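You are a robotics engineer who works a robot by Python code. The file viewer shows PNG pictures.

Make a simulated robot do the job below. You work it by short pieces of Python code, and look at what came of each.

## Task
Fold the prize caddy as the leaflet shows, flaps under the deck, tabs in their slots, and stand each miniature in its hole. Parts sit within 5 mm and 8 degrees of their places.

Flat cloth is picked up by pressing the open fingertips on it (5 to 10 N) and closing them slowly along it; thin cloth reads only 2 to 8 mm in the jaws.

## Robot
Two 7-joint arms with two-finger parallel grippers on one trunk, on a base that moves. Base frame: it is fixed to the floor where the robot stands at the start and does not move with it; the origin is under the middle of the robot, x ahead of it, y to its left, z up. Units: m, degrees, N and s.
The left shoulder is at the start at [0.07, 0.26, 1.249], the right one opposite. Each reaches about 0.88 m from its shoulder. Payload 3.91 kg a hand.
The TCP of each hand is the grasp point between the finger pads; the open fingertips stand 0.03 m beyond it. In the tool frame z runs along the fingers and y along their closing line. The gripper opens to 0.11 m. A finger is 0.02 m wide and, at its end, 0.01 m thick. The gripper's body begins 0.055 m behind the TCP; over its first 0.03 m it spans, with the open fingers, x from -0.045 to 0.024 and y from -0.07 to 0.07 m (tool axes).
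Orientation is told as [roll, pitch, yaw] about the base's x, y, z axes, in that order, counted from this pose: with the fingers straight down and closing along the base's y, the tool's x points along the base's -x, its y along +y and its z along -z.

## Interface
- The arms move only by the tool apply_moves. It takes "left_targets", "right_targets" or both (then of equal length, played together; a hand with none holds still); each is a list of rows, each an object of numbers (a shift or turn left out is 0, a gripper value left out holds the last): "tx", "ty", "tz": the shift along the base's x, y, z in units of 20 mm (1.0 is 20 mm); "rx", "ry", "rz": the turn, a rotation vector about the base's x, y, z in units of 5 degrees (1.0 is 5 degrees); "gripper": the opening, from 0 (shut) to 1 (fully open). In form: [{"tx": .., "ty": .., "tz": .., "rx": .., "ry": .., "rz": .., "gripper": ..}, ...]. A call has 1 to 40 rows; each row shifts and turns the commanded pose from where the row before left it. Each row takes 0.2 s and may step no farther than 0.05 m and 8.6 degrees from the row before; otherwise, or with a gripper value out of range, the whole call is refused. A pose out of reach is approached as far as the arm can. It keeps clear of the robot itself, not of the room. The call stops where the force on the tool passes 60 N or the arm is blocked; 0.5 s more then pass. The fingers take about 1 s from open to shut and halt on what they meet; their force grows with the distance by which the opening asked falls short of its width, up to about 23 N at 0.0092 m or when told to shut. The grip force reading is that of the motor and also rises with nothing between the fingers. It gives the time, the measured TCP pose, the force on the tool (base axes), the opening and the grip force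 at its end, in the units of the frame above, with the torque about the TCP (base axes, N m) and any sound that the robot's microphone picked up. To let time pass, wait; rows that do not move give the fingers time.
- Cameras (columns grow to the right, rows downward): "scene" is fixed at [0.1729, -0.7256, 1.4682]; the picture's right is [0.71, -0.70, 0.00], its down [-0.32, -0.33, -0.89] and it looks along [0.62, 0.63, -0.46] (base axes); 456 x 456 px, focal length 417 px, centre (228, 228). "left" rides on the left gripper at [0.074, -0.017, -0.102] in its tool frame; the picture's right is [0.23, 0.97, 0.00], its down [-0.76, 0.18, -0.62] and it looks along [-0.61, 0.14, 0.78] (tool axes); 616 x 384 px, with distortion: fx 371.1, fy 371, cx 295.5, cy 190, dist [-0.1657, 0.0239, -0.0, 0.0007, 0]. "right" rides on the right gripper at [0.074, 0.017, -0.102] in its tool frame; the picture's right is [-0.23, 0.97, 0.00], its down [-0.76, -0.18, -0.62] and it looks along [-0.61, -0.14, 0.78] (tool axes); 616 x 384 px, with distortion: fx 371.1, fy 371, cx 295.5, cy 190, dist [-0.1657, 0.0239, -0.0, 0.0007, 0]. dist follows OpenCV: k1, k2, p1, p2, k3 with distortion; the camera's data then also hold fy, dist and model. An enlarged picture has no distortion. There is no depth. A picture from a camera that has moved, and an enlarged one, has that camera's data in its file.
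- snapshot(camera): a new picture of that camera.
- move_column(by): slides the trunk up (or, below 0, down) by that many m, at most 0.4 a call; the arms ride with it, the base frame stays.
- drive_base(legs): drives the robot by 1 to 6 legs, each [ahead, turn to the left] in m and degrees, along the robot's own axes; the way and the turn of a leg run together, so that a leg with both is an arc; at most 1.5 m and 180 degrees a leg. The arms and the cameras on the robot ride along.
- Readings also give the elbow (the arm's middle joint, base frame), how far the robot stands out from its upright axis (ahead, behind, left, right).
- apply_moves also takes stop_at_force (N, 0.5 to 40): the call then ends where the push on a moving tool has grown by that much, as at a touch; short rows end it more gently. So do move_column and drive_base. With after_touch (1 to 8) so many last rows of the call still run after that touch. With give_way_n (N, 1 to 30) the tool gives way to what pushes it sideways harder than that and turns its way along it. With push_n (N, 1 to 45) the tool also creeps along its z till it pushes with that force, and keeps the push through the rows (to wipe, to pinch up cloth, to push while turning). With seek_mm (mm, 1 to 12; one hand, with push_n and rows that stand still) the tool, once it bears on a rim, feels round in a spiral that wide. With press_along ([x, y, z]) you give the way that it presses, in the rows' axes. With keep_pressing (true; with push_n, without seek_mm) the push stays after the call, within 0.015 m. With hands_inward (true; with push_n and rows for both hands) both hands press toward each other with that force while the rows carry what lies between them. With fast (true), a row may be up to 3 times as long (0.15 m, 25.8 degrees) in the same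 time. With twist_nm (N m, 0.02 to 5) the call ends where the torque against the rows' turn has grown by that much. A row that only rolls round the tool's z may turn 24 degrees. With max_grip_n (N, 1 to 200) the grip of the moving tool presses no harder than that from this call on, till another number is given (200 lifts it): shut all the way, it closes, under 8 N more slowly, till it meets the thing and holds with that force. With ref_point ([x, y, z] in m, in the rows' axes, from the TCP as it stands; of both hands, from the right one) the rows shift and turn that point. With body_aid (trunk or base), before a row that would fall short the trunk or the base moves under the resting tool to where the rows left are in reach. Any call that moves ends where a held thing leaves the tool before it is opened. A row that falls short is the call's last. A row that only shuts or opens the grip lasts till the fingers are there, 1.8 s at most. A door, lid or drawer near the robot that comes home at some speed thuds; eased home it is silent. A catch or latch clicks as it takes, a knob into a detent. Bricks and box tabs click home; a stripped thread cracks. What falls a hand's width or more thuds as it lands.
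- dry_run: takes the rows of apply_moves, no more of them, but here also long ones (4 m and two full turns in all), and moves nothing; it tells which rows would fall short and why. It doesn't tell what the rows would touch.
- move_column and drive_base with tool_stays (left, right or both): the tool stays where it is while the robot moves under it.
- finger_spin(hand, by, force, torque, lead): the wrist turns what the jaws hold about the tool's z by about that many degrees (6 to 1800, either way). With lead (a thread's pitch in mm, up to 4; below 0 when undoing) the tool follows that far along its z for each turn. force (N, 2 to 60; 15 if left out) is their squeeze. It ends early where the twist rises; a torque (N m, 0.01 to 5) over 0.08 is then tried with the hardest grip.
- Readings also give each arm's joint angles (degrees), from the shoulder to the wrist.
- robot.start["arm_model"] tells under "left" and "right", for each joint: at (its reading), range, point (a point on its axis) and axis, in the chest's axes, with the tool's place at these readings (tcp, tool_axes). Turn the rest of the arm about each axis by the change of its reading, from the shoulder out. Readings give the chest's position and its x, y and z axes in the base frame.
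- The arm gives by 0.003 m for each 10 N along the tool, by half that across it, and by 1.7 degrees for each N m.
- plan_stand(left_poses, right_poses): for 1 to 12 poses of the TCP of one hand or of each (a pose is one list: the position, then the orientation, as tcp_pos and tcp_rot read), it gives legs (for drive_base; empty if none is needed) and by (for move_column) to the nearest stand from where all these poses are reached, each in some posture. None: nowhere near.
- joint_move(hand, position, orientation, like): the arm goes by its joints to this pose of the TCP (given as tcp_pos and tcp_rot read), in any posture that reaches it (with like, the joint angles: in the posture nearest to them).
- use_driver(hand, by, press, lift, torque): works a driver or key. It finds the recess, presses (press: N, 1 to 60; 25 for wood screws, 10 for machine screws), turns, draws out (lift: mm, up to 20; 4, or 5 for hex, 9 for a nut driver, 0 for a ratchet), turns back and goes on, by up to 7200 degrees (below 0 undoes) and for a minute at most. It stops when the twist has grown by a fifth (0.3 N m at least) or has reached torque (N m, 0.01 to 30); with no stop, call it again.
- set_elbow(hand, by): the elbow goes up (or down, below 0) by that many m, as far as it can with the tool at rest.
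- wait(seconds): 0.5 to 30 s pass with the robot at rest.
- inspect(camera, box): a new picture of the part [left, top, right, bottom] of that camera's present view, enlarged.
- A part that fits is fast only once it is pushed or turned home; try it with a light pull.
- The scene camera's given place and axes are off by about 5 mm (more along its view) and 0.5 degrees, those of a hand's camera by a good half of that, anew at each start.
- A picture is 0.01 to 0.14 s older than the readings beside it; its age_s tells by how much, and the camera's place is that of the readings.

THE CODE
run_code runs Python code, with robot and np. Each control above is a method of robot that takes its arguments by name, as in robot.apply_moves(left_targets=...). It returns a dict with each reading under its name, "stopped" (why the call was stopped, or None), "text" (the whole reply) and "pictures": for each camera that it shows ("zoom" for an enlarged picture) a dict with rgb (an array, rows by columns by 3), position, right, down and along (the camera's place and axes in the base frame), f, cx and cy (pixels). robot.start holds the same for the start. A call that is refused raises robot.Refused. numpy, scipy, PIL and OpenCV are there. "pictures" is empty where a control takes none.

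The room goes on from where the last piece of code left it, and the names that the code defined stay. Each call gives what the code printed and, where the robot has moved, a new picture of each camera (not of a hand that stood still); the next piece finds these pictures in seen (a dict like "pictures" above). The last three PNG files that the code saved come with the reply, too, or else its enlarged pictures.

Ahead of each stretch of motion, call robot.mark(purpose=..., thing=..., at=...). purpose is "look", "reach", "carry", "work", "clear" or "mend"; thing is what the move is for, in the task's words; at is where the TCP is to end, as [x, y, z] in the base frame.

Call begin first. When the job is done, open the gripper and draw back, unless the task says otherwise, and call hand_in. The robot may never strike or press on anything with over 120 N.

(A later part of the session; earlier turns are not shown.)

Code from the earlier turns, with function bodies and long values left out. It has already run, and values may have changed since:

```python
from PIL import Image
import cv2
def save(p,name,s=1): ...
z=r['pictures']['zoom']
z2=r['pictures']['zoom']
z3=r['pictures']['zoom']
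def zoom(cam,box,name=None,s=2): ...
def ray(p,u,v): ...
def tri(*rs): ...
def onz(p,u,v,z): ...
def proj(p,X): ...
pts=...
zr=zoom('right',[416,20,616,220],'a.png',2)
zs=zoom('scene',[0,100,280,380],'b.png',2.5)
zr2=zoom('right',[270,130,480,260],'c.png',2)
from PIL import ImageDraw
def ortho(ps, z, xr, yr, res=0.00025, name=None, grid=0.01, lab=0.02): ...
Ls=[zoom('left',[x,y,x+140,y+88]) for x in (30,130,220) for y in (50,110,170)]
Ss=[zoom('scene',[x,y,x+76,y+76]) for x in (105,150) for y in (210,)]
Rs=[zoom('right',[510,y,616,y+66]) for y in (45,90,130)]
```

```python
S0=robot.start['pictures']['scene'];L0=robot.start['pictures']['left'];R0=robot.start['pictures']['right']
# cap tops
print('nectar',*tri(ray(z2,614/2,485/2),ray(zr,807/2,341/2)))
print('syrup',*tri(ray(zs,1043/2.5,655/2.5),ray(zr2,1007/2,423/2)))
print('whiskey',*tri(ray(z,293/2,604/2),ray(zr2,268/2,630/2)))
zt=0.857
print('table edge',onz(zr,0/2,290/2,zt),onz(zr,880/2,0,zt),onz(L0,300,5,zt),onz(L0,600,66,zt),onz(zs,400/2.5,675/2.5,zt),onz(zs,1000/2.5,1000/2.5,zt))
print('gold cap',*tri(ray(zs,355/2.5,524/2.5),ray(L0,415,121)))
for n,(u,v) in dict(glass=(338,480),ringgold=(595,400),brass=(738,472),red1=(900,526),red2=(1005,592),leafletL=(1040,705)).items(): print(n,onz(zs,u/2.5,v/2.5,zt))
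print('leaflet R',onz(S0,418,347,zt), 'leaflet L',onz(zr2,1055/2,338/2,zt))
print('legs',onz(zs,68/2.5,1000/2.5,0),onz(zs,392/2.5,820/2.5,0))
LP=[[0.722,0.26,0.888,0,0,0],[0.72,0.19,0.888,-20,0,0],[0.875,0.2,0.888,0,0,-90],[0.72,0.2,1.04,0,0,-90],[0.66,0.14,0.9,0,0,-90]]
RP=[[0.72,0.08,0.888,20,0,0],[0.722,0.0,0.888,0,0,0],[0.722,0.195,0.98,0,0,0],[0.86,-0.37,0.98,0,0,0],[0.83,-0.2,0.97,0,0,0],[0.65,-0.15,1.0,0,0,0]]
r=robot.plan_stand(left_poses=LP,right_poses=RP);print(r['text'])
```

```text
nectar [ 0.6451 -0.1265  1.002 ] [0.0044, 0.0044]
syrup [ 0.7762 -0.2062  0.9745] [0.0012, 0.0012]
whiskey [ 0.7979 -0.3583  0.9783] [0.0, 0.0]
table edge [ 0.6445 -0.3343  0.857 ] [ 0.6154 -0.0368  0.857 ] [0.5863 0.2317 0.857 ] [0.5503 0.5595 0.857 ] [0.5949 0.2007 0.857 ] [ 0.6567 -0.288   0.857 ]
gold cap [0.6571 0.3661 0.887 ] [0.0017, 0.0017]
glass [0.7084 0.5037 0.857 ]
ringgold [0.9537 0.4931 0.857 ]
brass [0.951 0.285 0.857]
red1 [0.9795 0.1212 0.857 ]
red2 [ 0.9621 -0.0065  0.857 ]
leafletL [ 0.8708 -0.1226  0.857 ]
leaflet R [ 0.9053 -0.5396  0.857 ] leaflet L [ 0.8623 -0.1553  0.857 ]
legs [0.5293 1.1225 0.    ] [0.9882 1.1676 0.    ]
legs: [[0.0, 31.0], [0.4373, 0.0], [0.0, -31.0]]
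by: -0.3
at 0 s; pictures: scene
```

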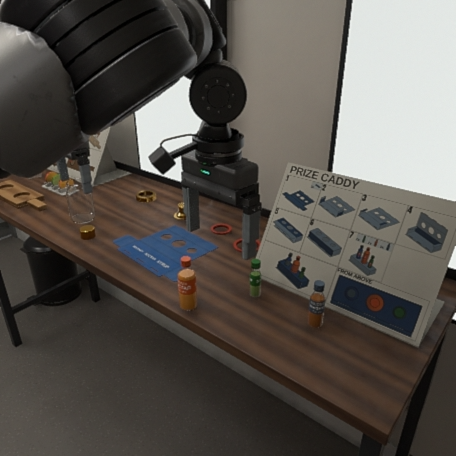

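```python
from scipy.spatial.transform import Rotation as Ro
from scipy.optimize import least_squares
import time
AM=robot.start['arm_model']
R00=np.diag([-1.,1,-1])
def Rm(rpy): return Ro.from_euler('xyz',rpy,degrees=True).as_matrix()@R00
def rpy_of(R): return Ro.from_matrix(R@R00.T).as_euler('xyz',degrees=True)
def rod(a,t):
    K=np.array([[0,-a[2],a[1]],[a[2],0,-a[0]],[-a[1],a[0],0]]);return np.eye(3)+np.sin(t)*K+(1-np.cos(t))*K@K
MD={h:dict(at=np.array(m['at']),P=np.array(m['point']),A=np.array(m['axis'])/np.linalg.norm(m['axis'],axis=1)[:,None],t=np.array(m['tcp']),R=Ro.from_matrix(np.array(m['tool_axes']).T).as_matrix(),lo=np.array(m['range'])[:,0],hi=np.array(m['range'])[:,1]) for h,m in AM.items()}
def fk(h,q):
    m=MD[h];R=np.eye(3);p=np.zeros(3);Ps=[];As=[]
    for i in range(7):
        Ps.append(R@m['P'][i]+p);As.append(R@m['A'][i])
        r=rod(m['A'][i],np.radians(q[i]-m['at'][i]))
        p=R@(m['P'][i]-r@m['P'][i])+p;R=R@r
    return R@m['t']+p,R@m['R'],np.array(Ps),np.array(As)
def ik(h,pos,R,q0,it=60,mg=0):
    m=MD[h];q=np.array(q0,float)
    for k in range(it):
        p,Rc,Ps,As=fk(h,q)
        e=np.r_[pos-p,0.25*Ro.from_matrix(R@Rc.T).as_rotvec()]
        if np.linalg.norm(e)<2e-4:break
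        J=np.r_[np.cross(As,p-Ps).T,0.25*As.T]
        w=np.ones(7)
        for _ in range(3):
            Jw=J*w;dq=Jw.T@np.linalg.solve(Jw@Jw.T+1e-4*np.eye(6),e)
            bl=((q<=m['lo']+mg+1e-6)&(dq<0))|((q>=m['hi']-mg-1e-6)&(dq>0))
            if not bl.any():break
            w[bl]=0
        dq=np.degrees(dq);dq*=min(1,25/max(1e-9,np.abs(dq).max()))
        q=np.clip(q+dq,m['lo']+mg,m['hi']-mg)
    return q,np.linalg.norm(e)
t=time.time()
for ch in [(0.25,0.0,1.248),(0.3,0.1,1.248),(0.3,0.1,1.1),(0.3,0.1,1.0),(0.375,0.225,0.948)]:
    print('chest',ch)
    for h,PP in (('left',LP),('right',RP)):
        for P in PP:
            q,e=ik(h,np.array(P[:3])-ch,Rm(P[3:]),MD[h]['at'])
            print('  ',h,P,np.round(q),round(e,4),np.round(fk(h,q)[2][3]+ch,2))
print(time.time()-t)
```

```text
chest (0.25, 0.0, 1.248)
   left [0.722, 0.26, 0.888, 0, 0, 0] [  91.   36. -112.  109.  -69.   -7.  162.] 0.0 [0.64 0.46 1.24]
   left [0.72, 0.19, 0.888, -20, 0, 0] [  83.   41. -104.  110.  -56.   -3.  156.] 0.0 [0.62 0.48 1.21]
   left [0.875, 0.2, 0.888, 0, 0, -90] [  96.   12. -129.   68.  -56.   19.   60.] 0.0 [0.69 0.32 1.27]
   left [0.72, 0.2, 1.04, 0, 0, -90] [ 112.   29. -111.  117.  -72.   13.   87.] 0.0 [0.64 0.42 1.37]
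   left [0.66, 0.14, 0.9, 0, 0, -90] [  94.   18. -115.  120.  -67.   -8.   99.] 0.0 [0.69 0.35 1.26]
   right [0.72, 0.08, 0.888, 20, 0, 0] [ 69.   1. -80.  85. -76. -18. 166.] 0.0 [ 0.68 -0.24  1.12]
   right [0.722, 0.0, 0.888, 0, 0, 0] [ 80.   0. -94.  84. -84.  -8. 172.] 0.0107 [ 0.69 -0.23  1.18]
   right [0.722, 0.195, 0.98, 0, 0, 0] [ 90. -23. -90.  60. -84.  -0. 172.] 0.0362 [ 0.66 -0.08  1.25]
   right [0.86, -0.37, 0.98, 0, 0, 0] [ 106.   33. -127.   75.  -66.   20.  132.] 0.0001 [ 0.64 -0.44  1.32]
   right [0.83, -0.2, 0.97, 0, 0, 0] [ 103.   20. -119.   86.  -66.   14.  156.] 0.0 [ 0.68 -0.36  1.32]
   right [0.65, -0.15, 1.0, 0, 0, 0] [ 93.  29. -93. 118. -84.   8. 172.] 0.0588 [ 0.67 -0.41  1.27]
chest (0.3, 0.1, 1.248)
   left [0.722, 0.26, 0.888, 0, 0, 0] [ 77.  27. -93. 113. -84. -12. 172.] 0.0221 [0.71 0.51 1.17]
   left [0.72, 0.19, 0.888, -20, 0, 0] [ 73.  29. -90. 116. -68. -15. 172.] 0.0001 [0.7  0.51 1.15]
   left [0.875, 0.2, 0.888, 0, 0, -90] [  95.    5. -124.   77.  -58.   12.   73.] 0.0001 [0.75 0.37 1.27]
   left [0.72, 0.2, 1.04, 0, 0, -90] [ 110.   15. -104.  122.  -72.   12.  106.] 0.0 [0.72 0.43 1.37]
   left [0.66, 0.14, 0.9, 0, 0, -90] [  92.    1. -111.  119.  -70.   -9.  116.] 0.0 [0.75 0.34 1.25]
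   right [0.72, 0.08, 0.888, 20, 0, 0] [ 62.  17. -74. 108. -84. -21. 172.] 0.0049 [ 0.7  -0.24  1.08]
   right [0.722, 0.0, 0.888, 0, 0, 0] [ 77.  18. -93. 105. -84. -11. 172.] 0.0337 [ 0.73 -0.25  1.16]
   right [0.722, 0.195, 0.98, 0, 0, 0] [ 93. -17. -98.  71. -84.  11. 172.] 0.0486 [ 0.72 -0.02  1.27]
   right [0.86, -0.37, 0.98, 0, 0, 0] [ 110.   47. -130.   81.  -67.   17.  123.] 0.0001 [ 0.64 -0.42  1.32]
   right [0.83, -0.2, 0.97, 0, 0, 0] [ 106.   37. -121.  101.  -67.    9.  153.] 0.0001 [ 0.68 -0.36  1.32]
   right [0.65, -0.15, 1.0, 0, 0, 0] [ 128.   35. -147.  139.  -41.    0.  172.] 0.0433 [ 0.64 -0.36  1.42]
chest (0.3, 0.1, 1.1)
   left [0.722, 0.26, 0.888, 0, 0, 0] [101.  28. -95. 116. -84.  13. 172.] 0.0468 [0.71 0.51 1.16]
   left [0.72, 0.19, 0.888, -20, 0, 0] [ 81.  30. -71. 118. -84.   5. 172.] 0.0404 [0.71 0.52 1.06]
   left [0.875, 0.2, 0.888, 0, 0, -90] [ 110.    8. -117.   83.  -68.   23.   75.] 0.0 [0.73 0.38 1.22]
   left [0.72, 0.2, 1.04, 0, 0, -90] [126.  17. -95. 116. -79.  33. 101.] 0.0 [0.67 0.44 1.32]
   left [0.66, 0.14, 0.9, 0, 0, -90] [110.   5. -98. 127. -73.  12. 123.] 0.0 [0.73 0.36 1.23]
   right [0.72, 0.08, 0.888, 20, 0, 0] [ 82.  18. -72. 109. -84.   3. 172.] 0.0516 [ 0.74 -0.25  1.06]
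   right [0.722, 0.0, 0.888, 0, 0, 0] [100.  18. -94. 108. -84.  15. 172.] 0.0593 [ 0.73 -0.25  1.16]
   right [0.722, 0.195, 0.98, 0, 0, 0] [ 118.  -20. -101.   70.  -84.   37.  172.] 0.0474 [ 0.68 -0.    1.26]
   right [0.86, -0.37, 0.98, 0, 0, 0] [ 126.   43. -132.   77.  -81.   28.  117.] 0.0 [ 0.62 -0.4   1.26]
   right [0.83, -0.2, 0.97, 0, 0, 0] [ 123.   36. -118.  100.  -78.   24.  151.] 0.0 [ 0.65 -0.36  1.26]
   right [0.65, -0.15, 1.0, 0, 0, 0] [ 156.   32. -147.  136.  -43.   31.  172.] 0.0463 [ 0.53 -0.35  1.39]
chest (0.3, 0.1, 1.0)
   left [0.722, 0.26, 0.888, 0, 0, 0] [118.  26. -97. 115. -84.  29. 172.] 0.0432 [0.68 0.5  1.16]
   left [0.72, 0.19, 0.888, -20, 0, 0] [ 99.  29. -74. 113. -84.  22. 172.] 0.0537 [0.71 0.52 1.06]
   left [0.875, 0.2, 0.888, 0, 0, -90] [ 120.    7. -115.   80.  -75.   33.   71.] 0.0 [0.7  0.38 1.18]
   left [0.72, 0.2, 1.04, 0, 0, -90] [138.  15. -97. 104. -84.  47.  89.] 0.0001 [0.62 0.43 1.28]
   left [0.66, 0.14, 0.9, 0, 0, -90] [121.   8. -90. 124. -75.  28. 120.] 0.0 [0.69 0.38 1.2 ]
   right [0.72, 0.08, 0.888, 20, 0, 0] [ 99.  17. -75. 104. -84.  20. 172.] 0.0647 [ 0.73 -0.24  1.07]
   right [0.722, 0.0, 0.888, 0, 0, 0] [117.  16. -97. 106. -84.  31. 172.] 0.0552 [ 0.7  -0.24  1.17]
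   right [0.722, 0.195, 0.98, 0, 0, 0] [ 133.  -19. -102.   69.  -84.   50.  172.] 0.0261 [ 0.63 -0.01  1.23]
   right [0.86, -0.37, 0.98, 0, 0, 0] [ 137.   33. -145.   67.  -84.   44.  108.] 0.0001 [ 0.61 -0.35  1.22]
   right [0.83, -0.2, 0.97, 0, 0, 0] [ 134.   31. -121.   93.  -84.   36.  143.] 0.0 [ 0.62 -0.33  1.22]
   right [0.65, -0.15, 1.0, 0, 0, 0] [ 145.   40. -103.  128.  -84.   49.  172.] 0.0243 [ 0.55 -0.38  1.25]
chest (0.375, 0.225, 0.948)
   left [0.722, 0.26, 0.888, 0, 0, 0] [129.   2. -98.  99. -84.  48. 172.] 0.0959 [0.74 0.47 1.19]
   left [0.72, 0.19, 0.888, -20, 0, 0] [111.   5. -77.  96. -84.  33. 172.] 0.1134 [0.8  0.49 1.09]
   left [0.875, 0.2, 0.888, 0, 0, -90] [ 125.   -6. -105.   80.  -78.   38.   85.] 0.0 [0.75 0.42 1.16]
   left [0.72, 0.2, 1.04, 0, 0, -90] [146.  -2. -89.  93. -84.  56.  99.] 0.0 [0.65 0.44 1.26]
   left [0.66, 0.14, 0.9, 0, 0, -90] [129. -12. -80. 110. -75.  36. 130.] 0.0 [0.72 0.38 1.18]
   right [0.72, 0.08, 0.888, 20, 0, 0] [108.  41. -72. 125. -84.  37. 172.] 0.0832 [ 0.73 -0.26  1.05]
   right [0.722, 0.0, 0.888, 0, 0, 0] [132.  40. -98. 129. -84.  42. 172.] 0.0547 [ 0.68 -0.26  1.15]
   right [0.722, 0.195, 0.98, 0, 0, 0] [ 145.    0. -101.   95.  -84.   60.  172.] 0.0623 [ 0.67 -0.01  1.25]
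   right [0.86, -0.37, 0.98, 0, 0, 0] [ 151.   50. -147.   75.  -84.   31.  101.] 0.0637 [ 0.59 -0.31  1.16]
   right [0.83, -0.2, 0.97, 0, 0, 0] [ 156.   40. -144.   99.  -83.   44.  128.] 0.0 [ 0.59 -0.26  1.21]
   right [0.65, -0.15, 1.0, 0, 0, 0] [ 170.   52. -121.  137.  -84.   57.  165.] 0.0405 [ 0.5  -0.32  1.2 ]
0.5071804523468018
at 0 s; pictures: none, as the robot has not moved
```

```python
def RR(yaw,pitch=0,roll=0):
    # yaw first, then tilt about base y, then about base x
    return rod(np.array([1.,0,0]),np.radians(roll))@rod(np.array([0,1.,0]),np.radians(pitch))@rod(np.array([0,0,1.]),np.radians(yaw))@R00
PL=[('flapL',[0.722,0.30,0.888],RR(-90)),('holdL',[0.722,0.17,0.888],RR(-90)),('far',[0.875,0.137,0.888],RR(-90,3)),('up',[0.71,0.137,1.03],RR(-90)),('deck',[0.71,0.17,0.93],RR(-90)),('upT',[0.70,0.137,0.99],RR(-90,-45))]
PR=[('holdR',[0.722,0.09,0.888],RR(90)),('flapR',[0.722,-0.03,0.888],RR(90)),('lean',[0.68,0.137,0.885],RR(90,-40)),('holeW',[0.722,0.195,1.05],RR(90)),('holeW2',[0.722,0.195,0.97],RR(90)),('whis',[0.8,-0.36,0.98],RR(90)),('nect',[0.645,-0.127,1.0],RR(90))]
cam=np.array(S0['position'])
def segd(a,b,c,d):
    t=np.linspace(0,1,25)[:,None];A=a+(b-a)*t;B=c+(d-c)*np.linspace(0,1,60)[:,None]
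    return np.linalg.norm(A[:,None]-B[None],axis=2).min()
def scan(x,y,hd,zc):
    Rz=rod(np.array([0,0,1.]),np.radians(hd));c=np.array([x,y,zc]);print('stand',x,y,hd,zc)
    for h,PP in (('left',PL),('right',PR)):
        q0=MD[h]['at'].copy();q0[6]-=90;q0[4]+=15
        for n,p,R in PP:
            q,e=ik(h,Rz.T@(np.array(p)-c),Rz.T@R,q0,mg=3)
            Ps=fk(h,q)[2]@Rz.T+c
            oc=min(segd(Ps[i],Ps[j],cam,np.array([0.72,0.16,0.9])) for i,j in ((1,3),(3,4)))
            print('  ',h[0],n,np.round(q),round(e,3),np.round(Ps[3],2),'occl',round(oc,2) if h=='right' else '')
scan(0.28,0,0,1.248);scan(0.30,0,0,1.33);scan(0.30,0.026,10,1.248);scan(0.31,0.027,10,1.33)
```

```text
stand 0.28 0 0 1.248
   l flapL [  94.   43. -118.  116.  -66.   -8.   71.] 0.0 [0.65 0.5  1.25] occl 
   l holdL [  92.   23. -114.  114.  -68.   -8.   89.] 0.0 [0.71 0.38 1.25] occl 
   l far [  92.    8. -118.   68.  -66.   15.   62.] 0.0 [0.73 0.29 1.25] occl 
   l up [ 107.   21. -104.  123.  -75.   10.  101.] 0.0 [0.7  0.37 1.35] occl 
   l deck [  96.   24. -112.  120.  -71.   -4.   94.] 0.0 [0.71 0.39 1.28] occl 
   l upT [ 116.  -20. -144.  141.  -70.  -46.  160.] 0.024 [0.67 0.11 1.38] occl 
   r holdR [  94.  -17. -118.   82.  -62.    8.  100.] 0.0 [ 0.7  -0.12  1.26] occl 0.09
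   r flapR [  95.    0. -119.  102.  -61.   -0.  100.] 0.0 [ 0.73 -0.23  1.27] occl 0.07
   r lean [  80.  -20. -111.   95.  -81.  -46.  115.] 0.057 [ 0.69 -0.1   1.18] occl 0.07
   r holeW [102. -20. -91.  74. -81.  11.  96.] 0.042 [ 0.69 -0.1   1.32] occl 0.1
   r holeW2 [ 89. -20. -92.  72. -81.  -1.  92.] 0.044 [ 0.69 -0.1   1.24] occl 0.09
   r whis [ 112.   43. -128.  102.  -64.   11.   56.] 0.0 [ 0.63 -0.5   1.34] occl 0.06
   r nect [ 111.   15. -113.  135.  -64.    2.  116.] 0.0 [ 0.7  -0.33  1.37] occl 0.08
stand 0.3 0 0 1.33
   l flapL [  83.   42. -120.  111.  -59.  -17.   66.] 0.0 [0.67 0.49 1.28] occl 
   l holdL [  82.   22. -118.  109.  -63.  -17.   84.] 0.0 [0.72 0.38 1.26] occl 
   l far [  83.    8. -120.   65.  -61.    9.   61.] 0.0 [0.74 0.28 1.27] occl 
   l up [  98.   19. -109.  123.  -72.   -3.  102.] 0.0 [0.73 0.36 1.37] occl 
   l deck [  86.   23. -116.  116.  -66.  -15.   91.] 0.0 [0.73 0.38 1.29] occl 
   l upT [ 103.  -20. -144.  141.  -81.  -49.  169.] 0.038 [0.72 0.11 1.38] occl 
   r holdR [  84.  -19. -123.   77.  -59.    1.   98.] 0.0 [ 0.71 -0.11  1.28] occl 0.14
   r flapR [  85.   -1. -123.   97.  -58.   -8.   97.] 0.0 [ 0.74 -0.23  1.28] occl 0.13
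   r lean [  30.  -17.  -71.   79.  -81. -105.   62.] 0.0 [ 0.56 -0.12  1.03] occl 0.01
   r holeW [ 89. -20. -92.  76. -81.  -1.  96.] 0.043 [ 0.71 -0.1   1.32] occl 0.14
   r holeW2 [ 76. -20. -91.  69. -81. -14.  87.] 0.044 [ 0.7  -0.1   1.25] occl 0.14
   r whis [ 102.   43. -130.  102.  -57.    2.   56.] 0.0 [ 0.66 -0.5   1.37] occl 0.12
   r nect [  99.   11. -120.  133.  -63.  -12.  117.] 0.0 [ 0.74 -0.31  1.38] occl 0.14
stand 0.3 0.026 10 1.248
   l flapL [  93.   26. -116.  111.  -66.   -6.   72.] 0.0 [0.64 0.5  1.25] occl 
   l holdL [  91.    8. -113.  106.  -68.   -5.   87.] 0.0 [0.69 0.38 1.25] occl 
   l far [  91.  -10. -121.   53.  -66.   21.   57.] 0.0 [0.7  0.27 1.24] occl 
   l up [ 107.    6. -102.  114.  -74.   11.   98.] 0.0 [0.68 0.37 1.35] occl 
   l deck [  96.    9. -110.  112.  -70.   -1.   92.] 0.0 [0.69 0.39 1.28] occl 
   l upT [ 112.  -20. -127.  138.  -81.  -42.  153.] 0.012 [0.67 0.2  1.36] occl 
   r holdR [  95.   -3. -118.  102.  -62.   -1.  113.] 0.0 [ 0.78 -0.11  1.27] occl 0.1
   r flapR [  96.   14. -121.  119.  -61.   -9.  111.] 0.0 [ 0.79 -0.22  1.27] occl 0.09
   r lean [  91.  -20. -122.  109.  -81.  -34.  143.] 0.051 [ 0.73 -0.01  1.24] occl 0.1
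   r holeW [ 113.  -14. -107.   88.  -68.   23.  113.] 0.0 [ 0.72 -0.04  1.38] occl 0.1
   r holeW2 [ 104.  -16. -112.   86.  -65.   15.  113.] 0.0 [ 0.73 -0.03  1.32] occl 0.1
   r whis [ 120.   64. -133.  114.  -70.    5.   55.] 0.0 [ 0.64 -0.51  1.32] occl 0.07
   r nect [ 127.   15. -144.  141.  -36.    1.  116.] 0.034 [ 0.74 -0.24  1.45] occl 0.1
stand 0.31 0.027 10 1.33
   l flapL [  84.   25. -120.  104.  -60.  -13.   67.] 0.0 [0.66 0.49 1.28] occl 
   l holdL [  82.    6. -118.   99.  -63.  -12.   81.] 0.0 [0.7  0.38 1.26] occl 
   l far [  81.  -13. -125.   45.  -61.   18.   54.] 0.0 [0.7  0.25 1.26] occl 
   l up [  98.    4. -108.  113.  -71.    1.   97.] 0.0 [0.71 0.36 1.37] occl 
   l deck [  87.    7. -115.  107.  -66.  -10.   88.] 0.0 [0.7  0.38 1.29] occl 
   l upT [  99.  -20. -144.  136.  -81.  -62.  169.] 0.07 [0.7  0.21 1.36] occl 
   r holdR [  85.   -4. -122.   95.  -59.   -8.  108.] 0.0 [ 0.78 -0.1   1.28] occl 0.16
   r flapR [  85.   13. -125.  111.  -57.  -17.  105.] 0.0 [ 0.8  -0.21  1.28] occl 0.16
   r lean [  75.  -20. -127.   96.  -81.  -46.  136.] 0.045 [ 0.72 -0.01  1.22] occl 0.16
   r holeW [ 104.  -16. -112.   88.  -65.   14.  115.] 0.0 [ 0.74 -0.03  1.4 ] occl 0.16
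   r holeW2 [  94.  -18. -117.   83.  -62.    7.  111.] 0.0 [ 0.75 -0.02  1.34] occl 0.16
   r whis [ 107.   64. -135.  111.  -60.   -3.   54.] 0.0 [ 0.66 -0.51  1.36] occl 0.14
   r nect [ 109.   14. -144.  141.  -41.  -19.  118.] 0.018 [ 0.79 -0.23  1.43] occl 0.16
at 0 s; pictures: none, as the robot has not moved
```

```python
PL=[('flapL',[0.722,0.30,0.888],RR(-90)),('holdL',[0.722,0.17,0.888],RR(-90)),('far',[0.875,0.137,0.888],RR(-90,3)),('far2',[0.885,0.137,0.95],RR(-90,3)),('up',[0.71,0.137,1.03],RR(-90)),('deck',[0.71,0.17,0.93],RR(-90)),('upT',[0.70,0.137,1.0],RR(-90,-20))]
PR=[('holdR',[0.722,0.09,0.888],RR(90)),('flapR',[0.722,-0.03,0.888],RR(90)),('lean',[0.635,0.137,0.888],RR(90,-12)),('lean2',[0.69,0.137,0.888],RR(90,-25)),('holeW',[0.722,0.195,1.08],RR(90)),('holeW2',[0.722,0.195,0.97],RR(90)),('whis',[0.8,-0.36,0.98],RR(90)),('nect',[0.645,-0.127,1.0],RR(90)),('nect2',[0.645,-0.127,1.06],RR(90))]
scan(0.26,0.08,0,1.30);scan(0.27,0.10,0,1.32);scan(0.26,0.06,4,1.30);scan(0.27,0.10,0,1.248)
```

```text
stand 0.26 0.08 0 1.3
   l flapL [  87.   29. -118.  106.  -62.  -11.   75.] 0.0 [0.67 0.5  1.27] occl 
   l holdL [  86.   10. -115.   98.  -65.   -8.   87.] 0.0 [0.7  0.38 1.26] occl 
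   l far [  84.   -9. -125.   41.  -63.   23.   57.] 0.0 [0.7  0.25 1.24] occl 
   l far2 [  91.   -8. -123.   45.  -67.   26.   57.] 0.0 [0.7  0.26 1.29] occl 
   l up [ 101.    8. -106.  108.  -73.    6.  100.] 0.0 [0.7  0.36 1.36] occl 
   l deck [  90.   11. -113.  105.  -68.   -6.   93.] 0.0 [0.71 0.39 1.29] occl 
   l upT [ 100.    2. -113.  121.  -75.  -21.  119.] 0.0 [0.71 0.32 1.35] occl 
   r holdR [  89.   -7. -121.   87.  -59.    0.   94.] 0.0 [ 0.7  -0.11  1.28] occl 0.16
   r flapR [  90.   11. -123.  101.  -57.   -6.   88.] 0.0 [ 0.71 -0.23  1.28] occl 0.14
   r lean [  89.  -19. -123.  101.  -64.  -17.  119.] 0.0 [ 0.68 -0.03  1.28] occl 0.18
   r lean2 [  88.  -20. -125.   96.  -68.  -28.  119.] 0.0 [ 0.68 -0.03  1.27] occl 0.18
   r holeW [ 111.  -19. -111.   79.  -66.   24.  100.] 0.0 [ 0.66 -0.03  1.41] occl 0.19
   r holeW2 [  95.  -20. -113.   73.  -68.   11.   94.] 0.0 [ 0.68 -0.02  1.32] occl 0.18
   r whis [ 106.   46. -133.   88.  -59.   12.   41.] 0.0 [ 0.6  -0.44  1.36] occl 0.12
   r nect [ 105.   28. -121.  133.  -63.   -6.  100.] 0.0 [ 0.67 -0.33  1.37] occl 0.15
   r nect2 [ 113.   29. -117.  136.  -65.    4.  103.] 0.0 [ 0.65 -0.34  1.42] occl 0.16
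stand 0.27 0.1 0 1.32
   l flapL [  84.   26. -118.  105.  -61.  -13.   77.] 0.0 [0.69 0.5  1.27] occl 
   l holdL [  83.    7. -116.   96.  -64.   -9.   88.] 0.0 [0.71 0.38 1.26] occl 
   l far [  81.  -12. -126.   37.  -62.   23.   57.] 0.0 [0.7  0.26 1.25] occl 
   l far2 [  88.  -10. -124.   43.  -66.   25.   59.] 0.0 [0.71 0.27 1.29] occl 
   l up [  98.    5. -107.  107.  -72.    3.  102.] 0.0 [0.72 0.36 1.37] occl 
   l deck [  87.    8. -114.  103.  -67.   -8.   94.] 0.0 [0.72 0.38 1.29] occl 
   l upT [  97.   -2. -114.  119.  -76.  -23.  121.] 0.0 [0.72 0.32 1.35] occl 
   r holdR [  86.   -4. -122.   89.  -58.   -3.   93.] 0.0 [ 0.71 -0.11  1.28] occl 0.18
   r flapR [  88.   13. -124.  102.  -56.   -9.   87.] 0.0 [ 0.71 -0.22  1.29] occl 0.16
   r lean [  86.  -17. -125.  103.  -63.  -21.  120.] 0.0 [ 0.69 -0.02  1.28] occl 0.2
   r lean2 [  86.  -19. -129.   99.  -66.  -31.  121.] 0.0 [ 0.69 -0.01  1.28] occl 0.2
   r holeW [ 109.  -16. -111.   86.  -65.   20.  102.] 0.0 [ 0.68 -0.03  1.42] occl 0.21
   r holeW2 [  95.  -18. -118.   80.  -62.   10.   99.] 0.0 [ 0.69 -0.02  1.34] occl 0.21
   r whis [ 104.   48. -133.   87.  -57.   11.   38.] 0.0 [ 0.6  -0.43  1.36] occl 0.14
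   r nect [ 102.   31. -123.  134.  -63.  -10.   98.] 0.0 [ 0.67 -0.33  1.38] occl 0.17
   r nect2 [ 111.   32. -119.  138.  -65.   -1.  101.] 0.0 [ 0.66 -0.34  1.43] occl 0.18
stand 0.26 0.06 4 1.3
   l flapL [  87.   26. -118.  102.  -62.   -8.   70.] 0.0 [0.65 0.49 1.27] occl 
   l holdL [  86.    8. -116.   95.  -64.   -7.   83.] 0.0 [0.69 0.38 1.26] occl 
   l far [  82.  -15. -131.   31.  -63.   30.   52.] 0.0 [0.67 0.23 1.23] occl 
   l far2 [  90.  -14. -128.   36.  -67.   32.   52.] 0.0 [0.68 0.23 1.28] occl 
   l up [ 101.    6. -106.  106.  -73.    6.   95.] 0.0 [0.68 0.36 1.36] occl 
   l deck [  90.    9. -113.  103.  -67.   -5.   88.] 0.0 [0.69 0.38 1.29] occl 
   l upT [  99.    2. -112.  120.  -74.  -21.  113.] 0.0 [0.69 0.33 1.35] occl 
   r holdR [  89.   -5. -121.   88.  -59.   -0.   97.] 0.0 [ 0.72 -0.11  1.28] occl 0.15
   r flapR [  90.   13. -123.  103.  -58.   -7.   92.] 0.0 [ 0.73 -0.23  1.28] occl 0.14
   r lean [  89.  -18. -123.  101.  -64.  -17.  123.] 0.0 [ 0.69 -0.03  1.28] occl 0.17
   r lean2 [  89.  -20. -126.   96.  -68.  -27.  123.] 0.0 [ 0.68 -0.02  1.27] occl 0.17
   r holeW [ 110.  -17. -111.   80.  -67.   24.  102.] 0.0 [ 0.67 -0.03  1.41] occl 0.17
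   r holeW2 [  97.  -19. -117.   75.  -63.   14.  100.] 0.0 [ 0.68 -0.02  1.33] occl 0.17
   r whis [ 107.   52. -133.   94.  -60.    9.   45.] 0.0 [ 0.61 -0.46  1.36] occl 0.12
   r nect [ 105.   29. -121.  136.  -64.   -7.  106.] 0.0 [ 0.7  -0.33  1.37] occl 0.14
   r nect2 [ 113.   30. -117.  139.  -65.    2.  109.] 0.0 [ 0.68 -0.34  1.42] occl 0.15
stand 0.27 0.1 0 1.248
   l flapL [  92.   28. -115.  113.  -67.   -7.   83.] 0.0 [0.69 0.51 1.25] occl 
   l holdL [  91.    8. -112.  103.  -68.   -4.   94.] 0.0 [0.72 0.39 1.24] occl 
   l far [  90.   -8. -121.   50.  -67.   22.   62.] 0.0 [0.71 0.28 1.23] occl 
   l far2 [  96.   -8. -120.   51.  -71.   27.   61.] 0.0 [0.71 0.28 1.27] occl 
   l up [ 106.    6. -102.  110.  -75.   12.  104.] 0.0 [0.71 0.37 1.35] occl 
   l deck [  95.    9. -109.  109.  -71.   -1.   99.] 0.0 [0.72 0.39 1.27] occl 
   l upT [ 106.   -1. -108.  124.  -77.  -13.  123.] 0.0 [0.71 0.33 1.35] occl 
   r holdR [  95.   -3. -118.   97.  -61.    2.   99.] 0.0 [ 0.72 -0.12  1.27] occl 0.14
   r flapR [  96.   15. -121.  110.  -60.   -4.   92.] 0.0 [ 0.71 -0.23  1.27] occl 0.11
   r lean [  97.  -17. -120.  112.  -65.  -15.  127.] 0.0 [ 0.69 -0.02  1.28] occl 0.16
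   r lean2 [  97.  -19. -123.  108.  -69.  -24.  127.] 0.0 [ 0.69 -0.01  1.27] occl 0.16
   r holeW [ 117.  -14. -107.   86.  -68.   28.  102.] 0.0 [ 0.66 -0.04  1.4 ] occl 0.17
   r holeW2 [ 104.  -16. -113.   84.  -64.   16.  102.] 0.0 [ 0.69 -0.03  1.32] occl 0.16
   r whis [ 114.   49. -134.   91.  -64.   15.   39.] 0.0 [ 0.59 -0.43  1.33] occl 0.09
   r nect [ 113.   33. -119.  139.  -65.    1.  102.] 0.0 [ 0.65 -0.34  1.36] occl 0.12
   r nect2 [ 121.   34. -114.  140.  -67.   12.  103.] 0.0 [ 0.63 -0.35  1.41] occl 0.13
at 0 s; pictures: none, as the robot has not moved
```

```python
zg=zoom('left',[440,130,616,280],'a.png',2)
zg2=zoom('scene',[40,140,130,230],'b.png',2)
for zz in (1.0,1.02,1.05): print(zz,onz(L0,543,243,zz))
print(onz(L0,490,168,0.857))
# leaflet top corners: on the plane through its foot, for some heights
for zz in (1.1,1.13,1.16,1.19): print(zz,onz(S0,288,162.5,zz))
print(onz(z,0,578/2,0.857),onz(z,743/2,893/2,0.857),onz(z,861/2,688/2,0.857))
```

```text
1.0 [0.6917 0.4811 1.    ]
1.02 [0.6753 0.4554 1.02  ]
1.05 [0.6508 0.417  1.05  ]
[0.7068 0.4987 0.857 ]
1.1 [ 1.0633 -0.0596  1.1   ]
1.13 [ 0.9907 -0.1139  1.13  ]
1.16 [ 0.9182 -0.1681  1.16  ]
1.19 [ 0.8456 -0.2224  1.19  ]
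[ 0.8554 -0.135   0.857 ] [ 0.907  -0.5404  0.857 ] [ 1.0999 -0.5199  0.857 ]
at 0 s; pictures: a.png, b.png
```

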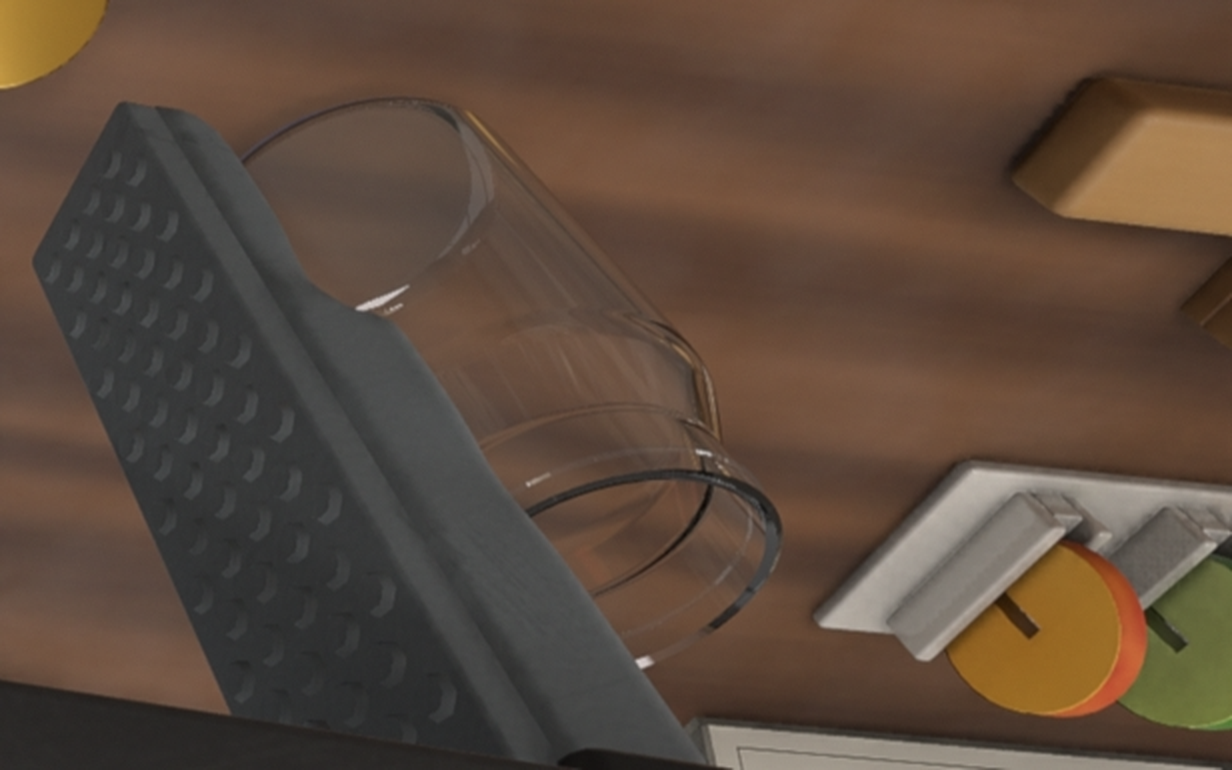

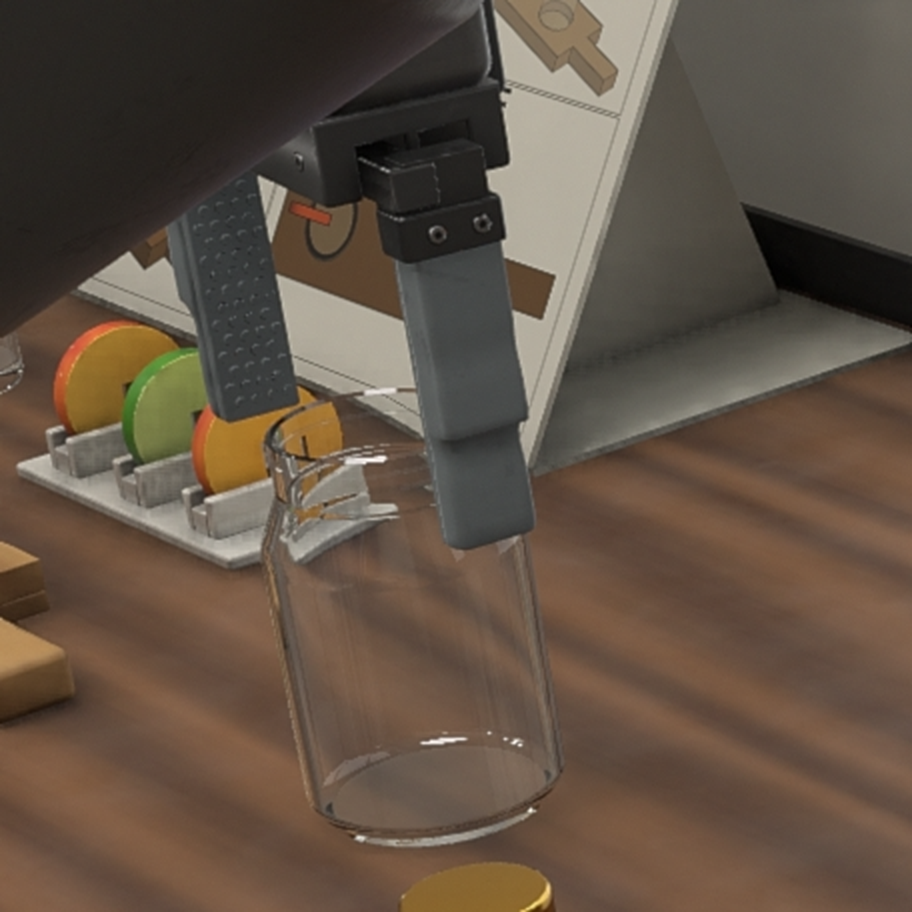

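```python
robot.mark(purpose='reach',thing='prize caddy',at=[0.87,0.32,1.108])
r=robot.drive_base(legs=[[0.1505,35.0],[0.1505,-35.0]])
print(r['text']);last=r
```

```text
time: 4.2
left_tcp_pos: [0.8814, 0.3145, 1.108]
left_tcp_rot: [-0.1, 0.0, -0.4]
left_contact_force: [-0.8, -0.9, -0.3]
left_torque: [0.01, 0.03, 0.02]
left_opening: 0.1099
left_grip_force: 0.1
left_joint angles: [113.2, 22.7, -109.5, 80.3, -83.8, 22.7, 145.1]
left_elbow: [0.6959, 0.4691, 1.3787]
right_tcp_pos: [0.8381, -0.2441, 1.1843]
right_tcp_rot: [0.0, 0.0, -0.6]
right_contact_force: [-0.2, -0.4, 0.6]
right_torque: [0.01, 0.02, -0.02]
right_opening: 0.11
right_grip_force: 0.0
right_joint angles: [129.0, 32.9, -121.6, 87.5, -83.8, 32.3, 137.3]
right_elbow: [0.622, -0.3566, 1.4432]
trunk travel left (down, up): [-0.759, 0.181]
robot x, y, heading: [0.2862, 0.0884, -0.6]
stands out: [0.647, 0.284, 0.458, 0.528]
chest position: [0.2868, 0.0894, 1.2494]
chest axes: [[1.0, -0.0078, -0.0007], [0.0078, 1.0, 0.0007], [0.0007, -0.0007, 1.0]]
at 4 s; pictures: scene, right, left
```

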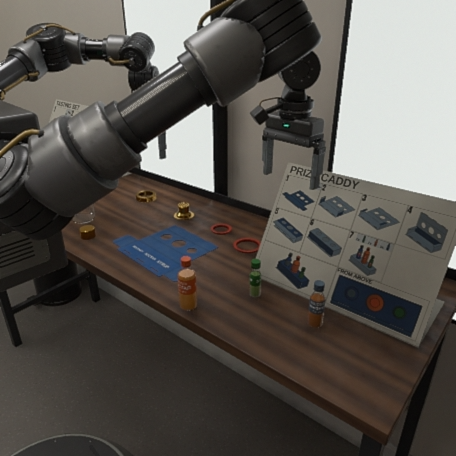

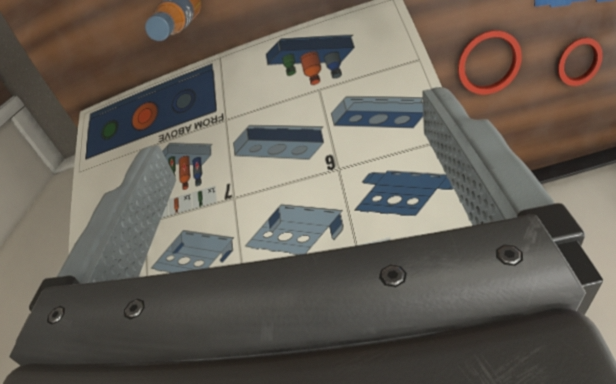

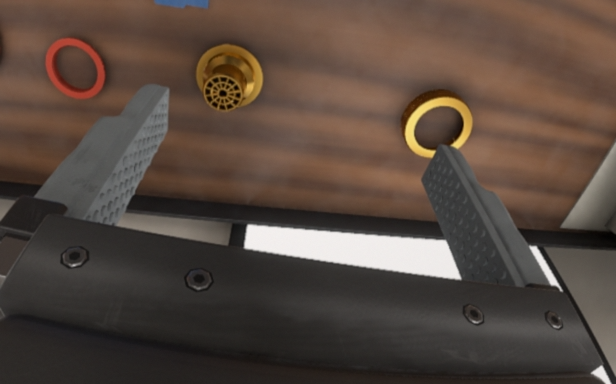

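```python
L1=seen['left'];R1=seen['right']
def zoomr(cam,box,name,s=2):
    z=zoom(cam,box);im=Image.fromarray(z['rgb']);im=im.resize((int(im.width*s),int(im.height*s)),Image.LANCZOS).rotate(180);im.save(name);return z
zoomr('right',[220,80,430,200],'a.png',2.4)
zoomr('right',[70,20,370,190],'b.png',2.4)
zoomr('right',[140,170,350,280],'c.png',2.4)
```

```text
at 4 s; pictures: a.png, b.png, c.png
```

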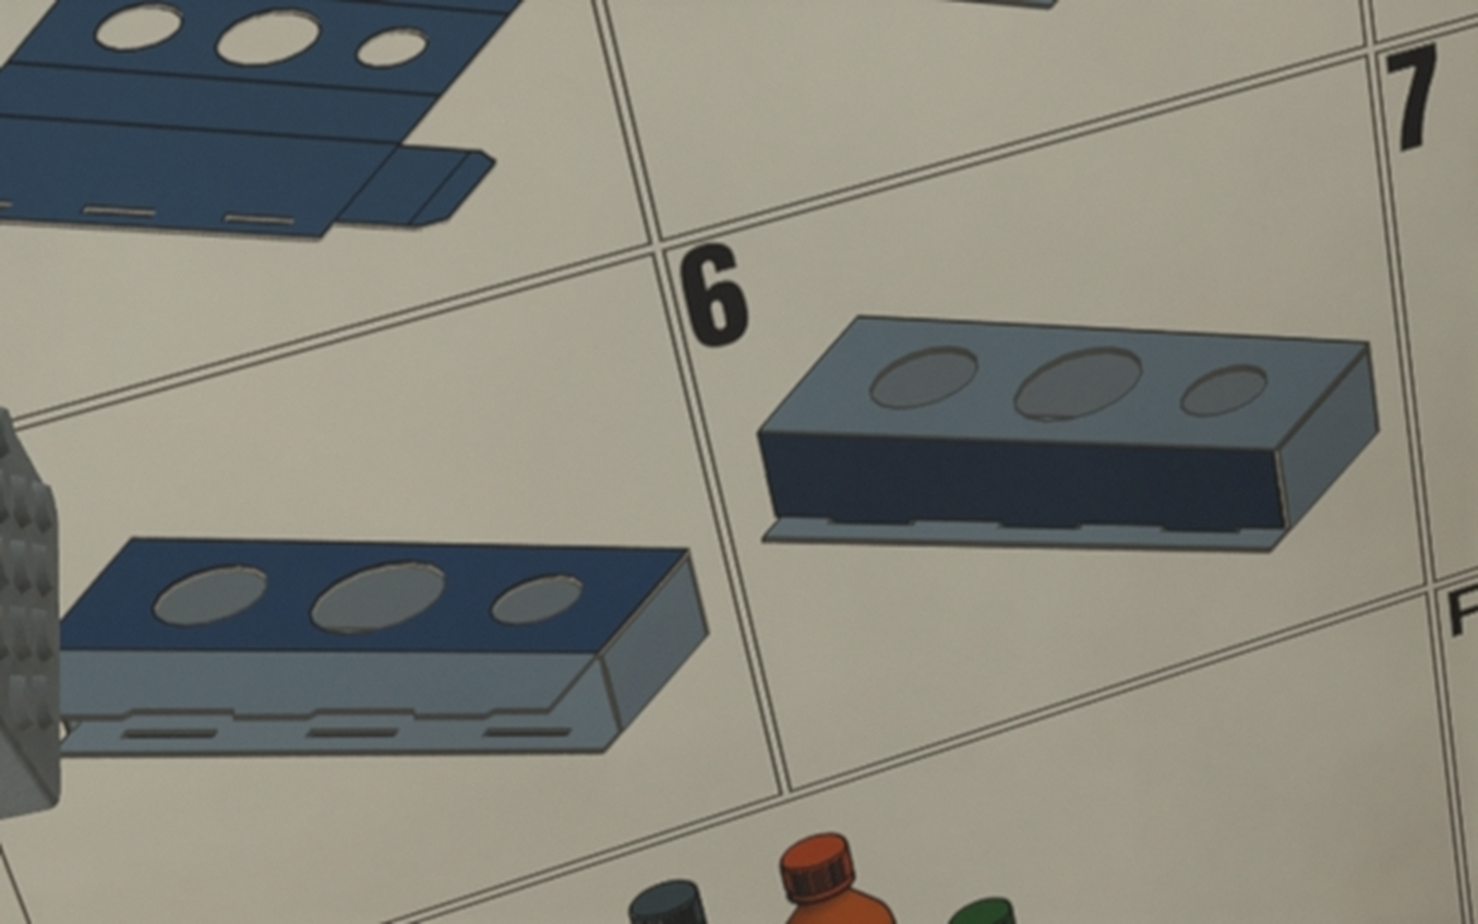

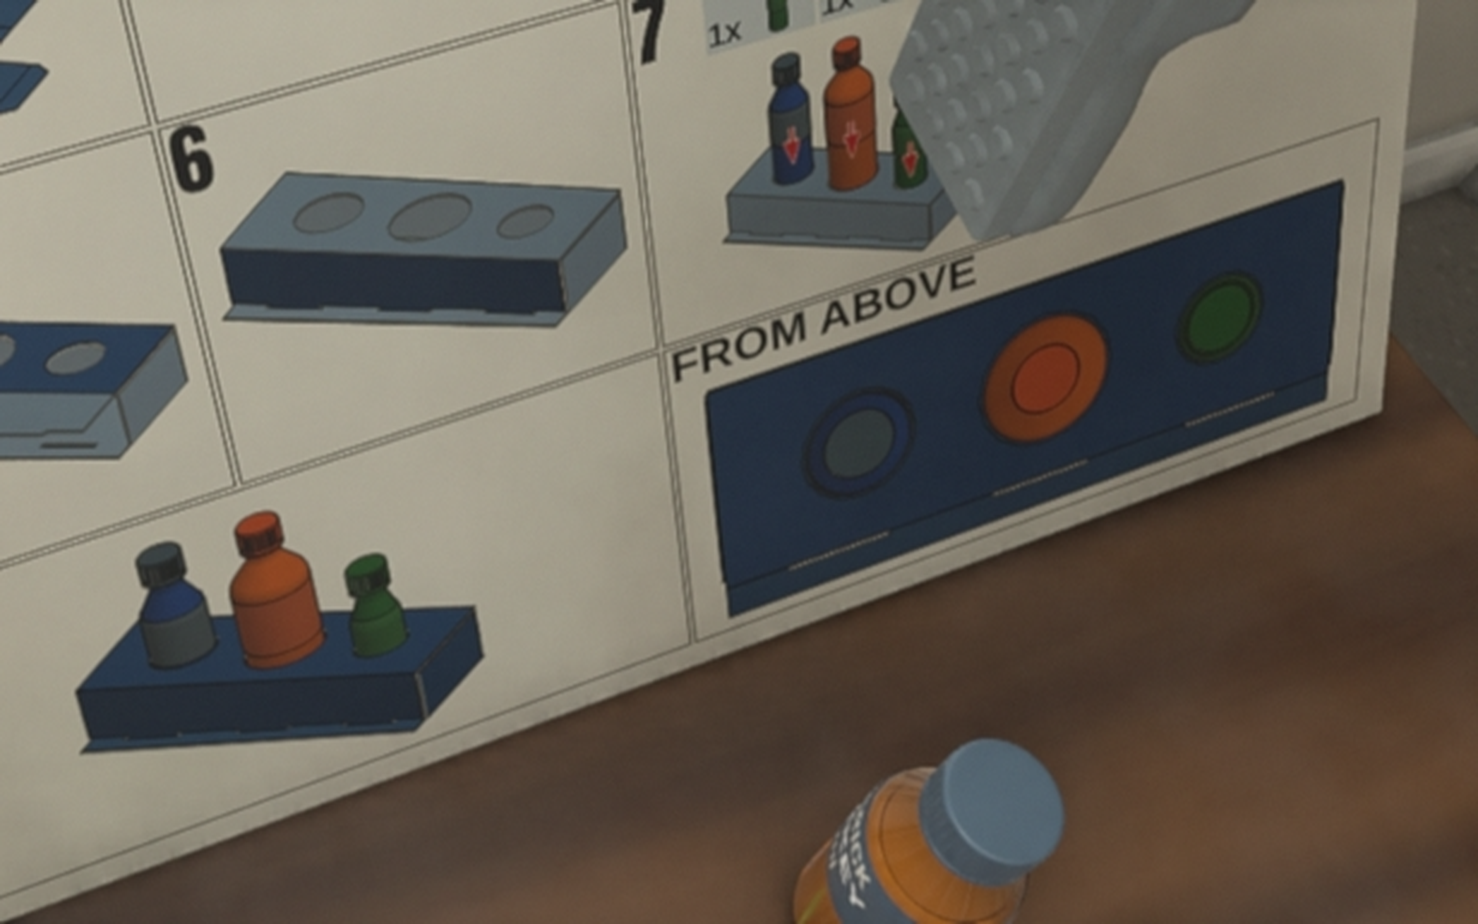

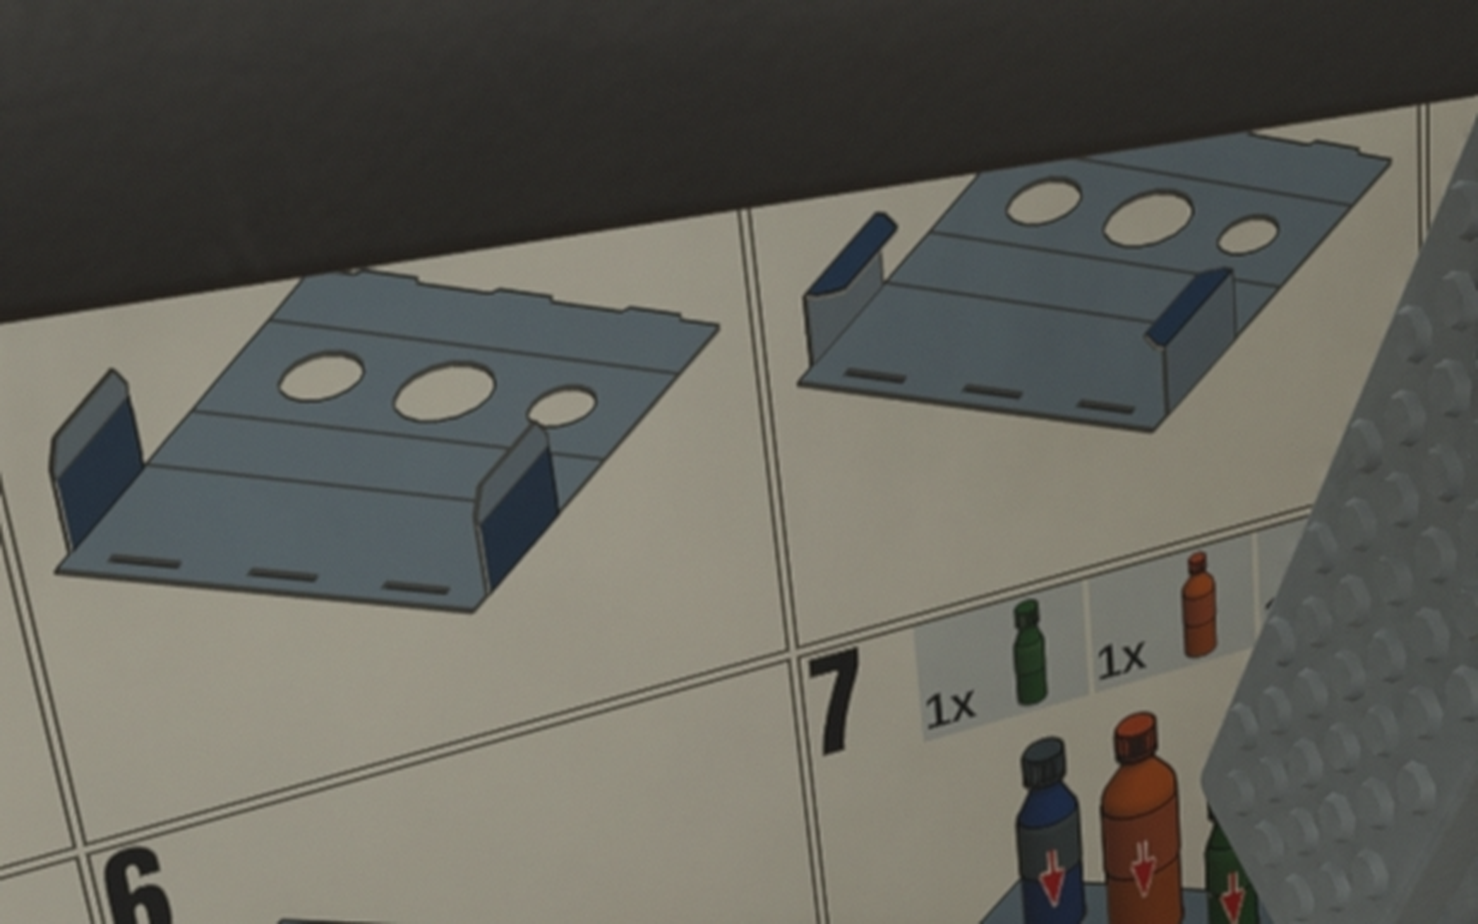

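```python
def pose(h,r=None):
    r=r or last
    return np.array(r[h+'_tcp_pos']),Rm(r[h+'_tcp_rot'])
FZ={}
for h,bx in (('left',[[110,70,214,135],[390,130,494,195]]),('right',[[105,130,209,195],[385,75,489,140]])):
    ims=[]
    for k,b in enumerate(bx):
        r=robot.inspect(camera=h,box=b);zz=r['pictures']['zoom'];FZ[h,k]=zz
        p,R=pose(h)
        sg=(-1,1)[k]
        P=[p+R@np.array([x,sg*y,z_]) for x,y,z_ in ((0.01,0.055,0.0),(0.01,0.055,0.03),(-0.01,0.055,0.03),(-0.01,0.055,0.0),(-0.01,0.055,0.03),(0.01,0.055,0.03),(0.01,0.065,0.03),(0.01,0.065,0.0))]
        uv=proj(zz,np.array(P))
        im=Image.fromarray(zz['rgb']).resize((1232,770),Image.LANCZOS);d=ImageDraw.Draw(im);d.line([tuple(2*u) for u in uv],fill=(255,0,0))
        print(h,k,2*uv[[1,2,6]])
        ims.append(np.array(im))
    Image.fromarray(np.vstack(ims)).save('a.png' if h=='left' else 'b.png')
print(r.keys())
POSE1={h:pose(h) for h in ('left','right')}
```

```text
left 0 [[626.9807 221.9243]
 [627.6014 717.684 ]
 [327.7853 158.7541]]
left 1 [[431.1055 167.6102]
 [213.2745 576.6412]
 [670.3989 218.1331]]
right 0 [[705.9646 173.1096]
 [923.5272 583.2381]
 [465.7352 223.704 ]]
right 1 [[499.0726 179.857 ]
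 [499.2766 671.8403]
 [795.4202 117.4435]]
dict_keys(['stopped', 'text', '5.30 times; it has an f, cx and cy of its own', 'pictures'])
at 4 s; pictures: a.png, b.png
```

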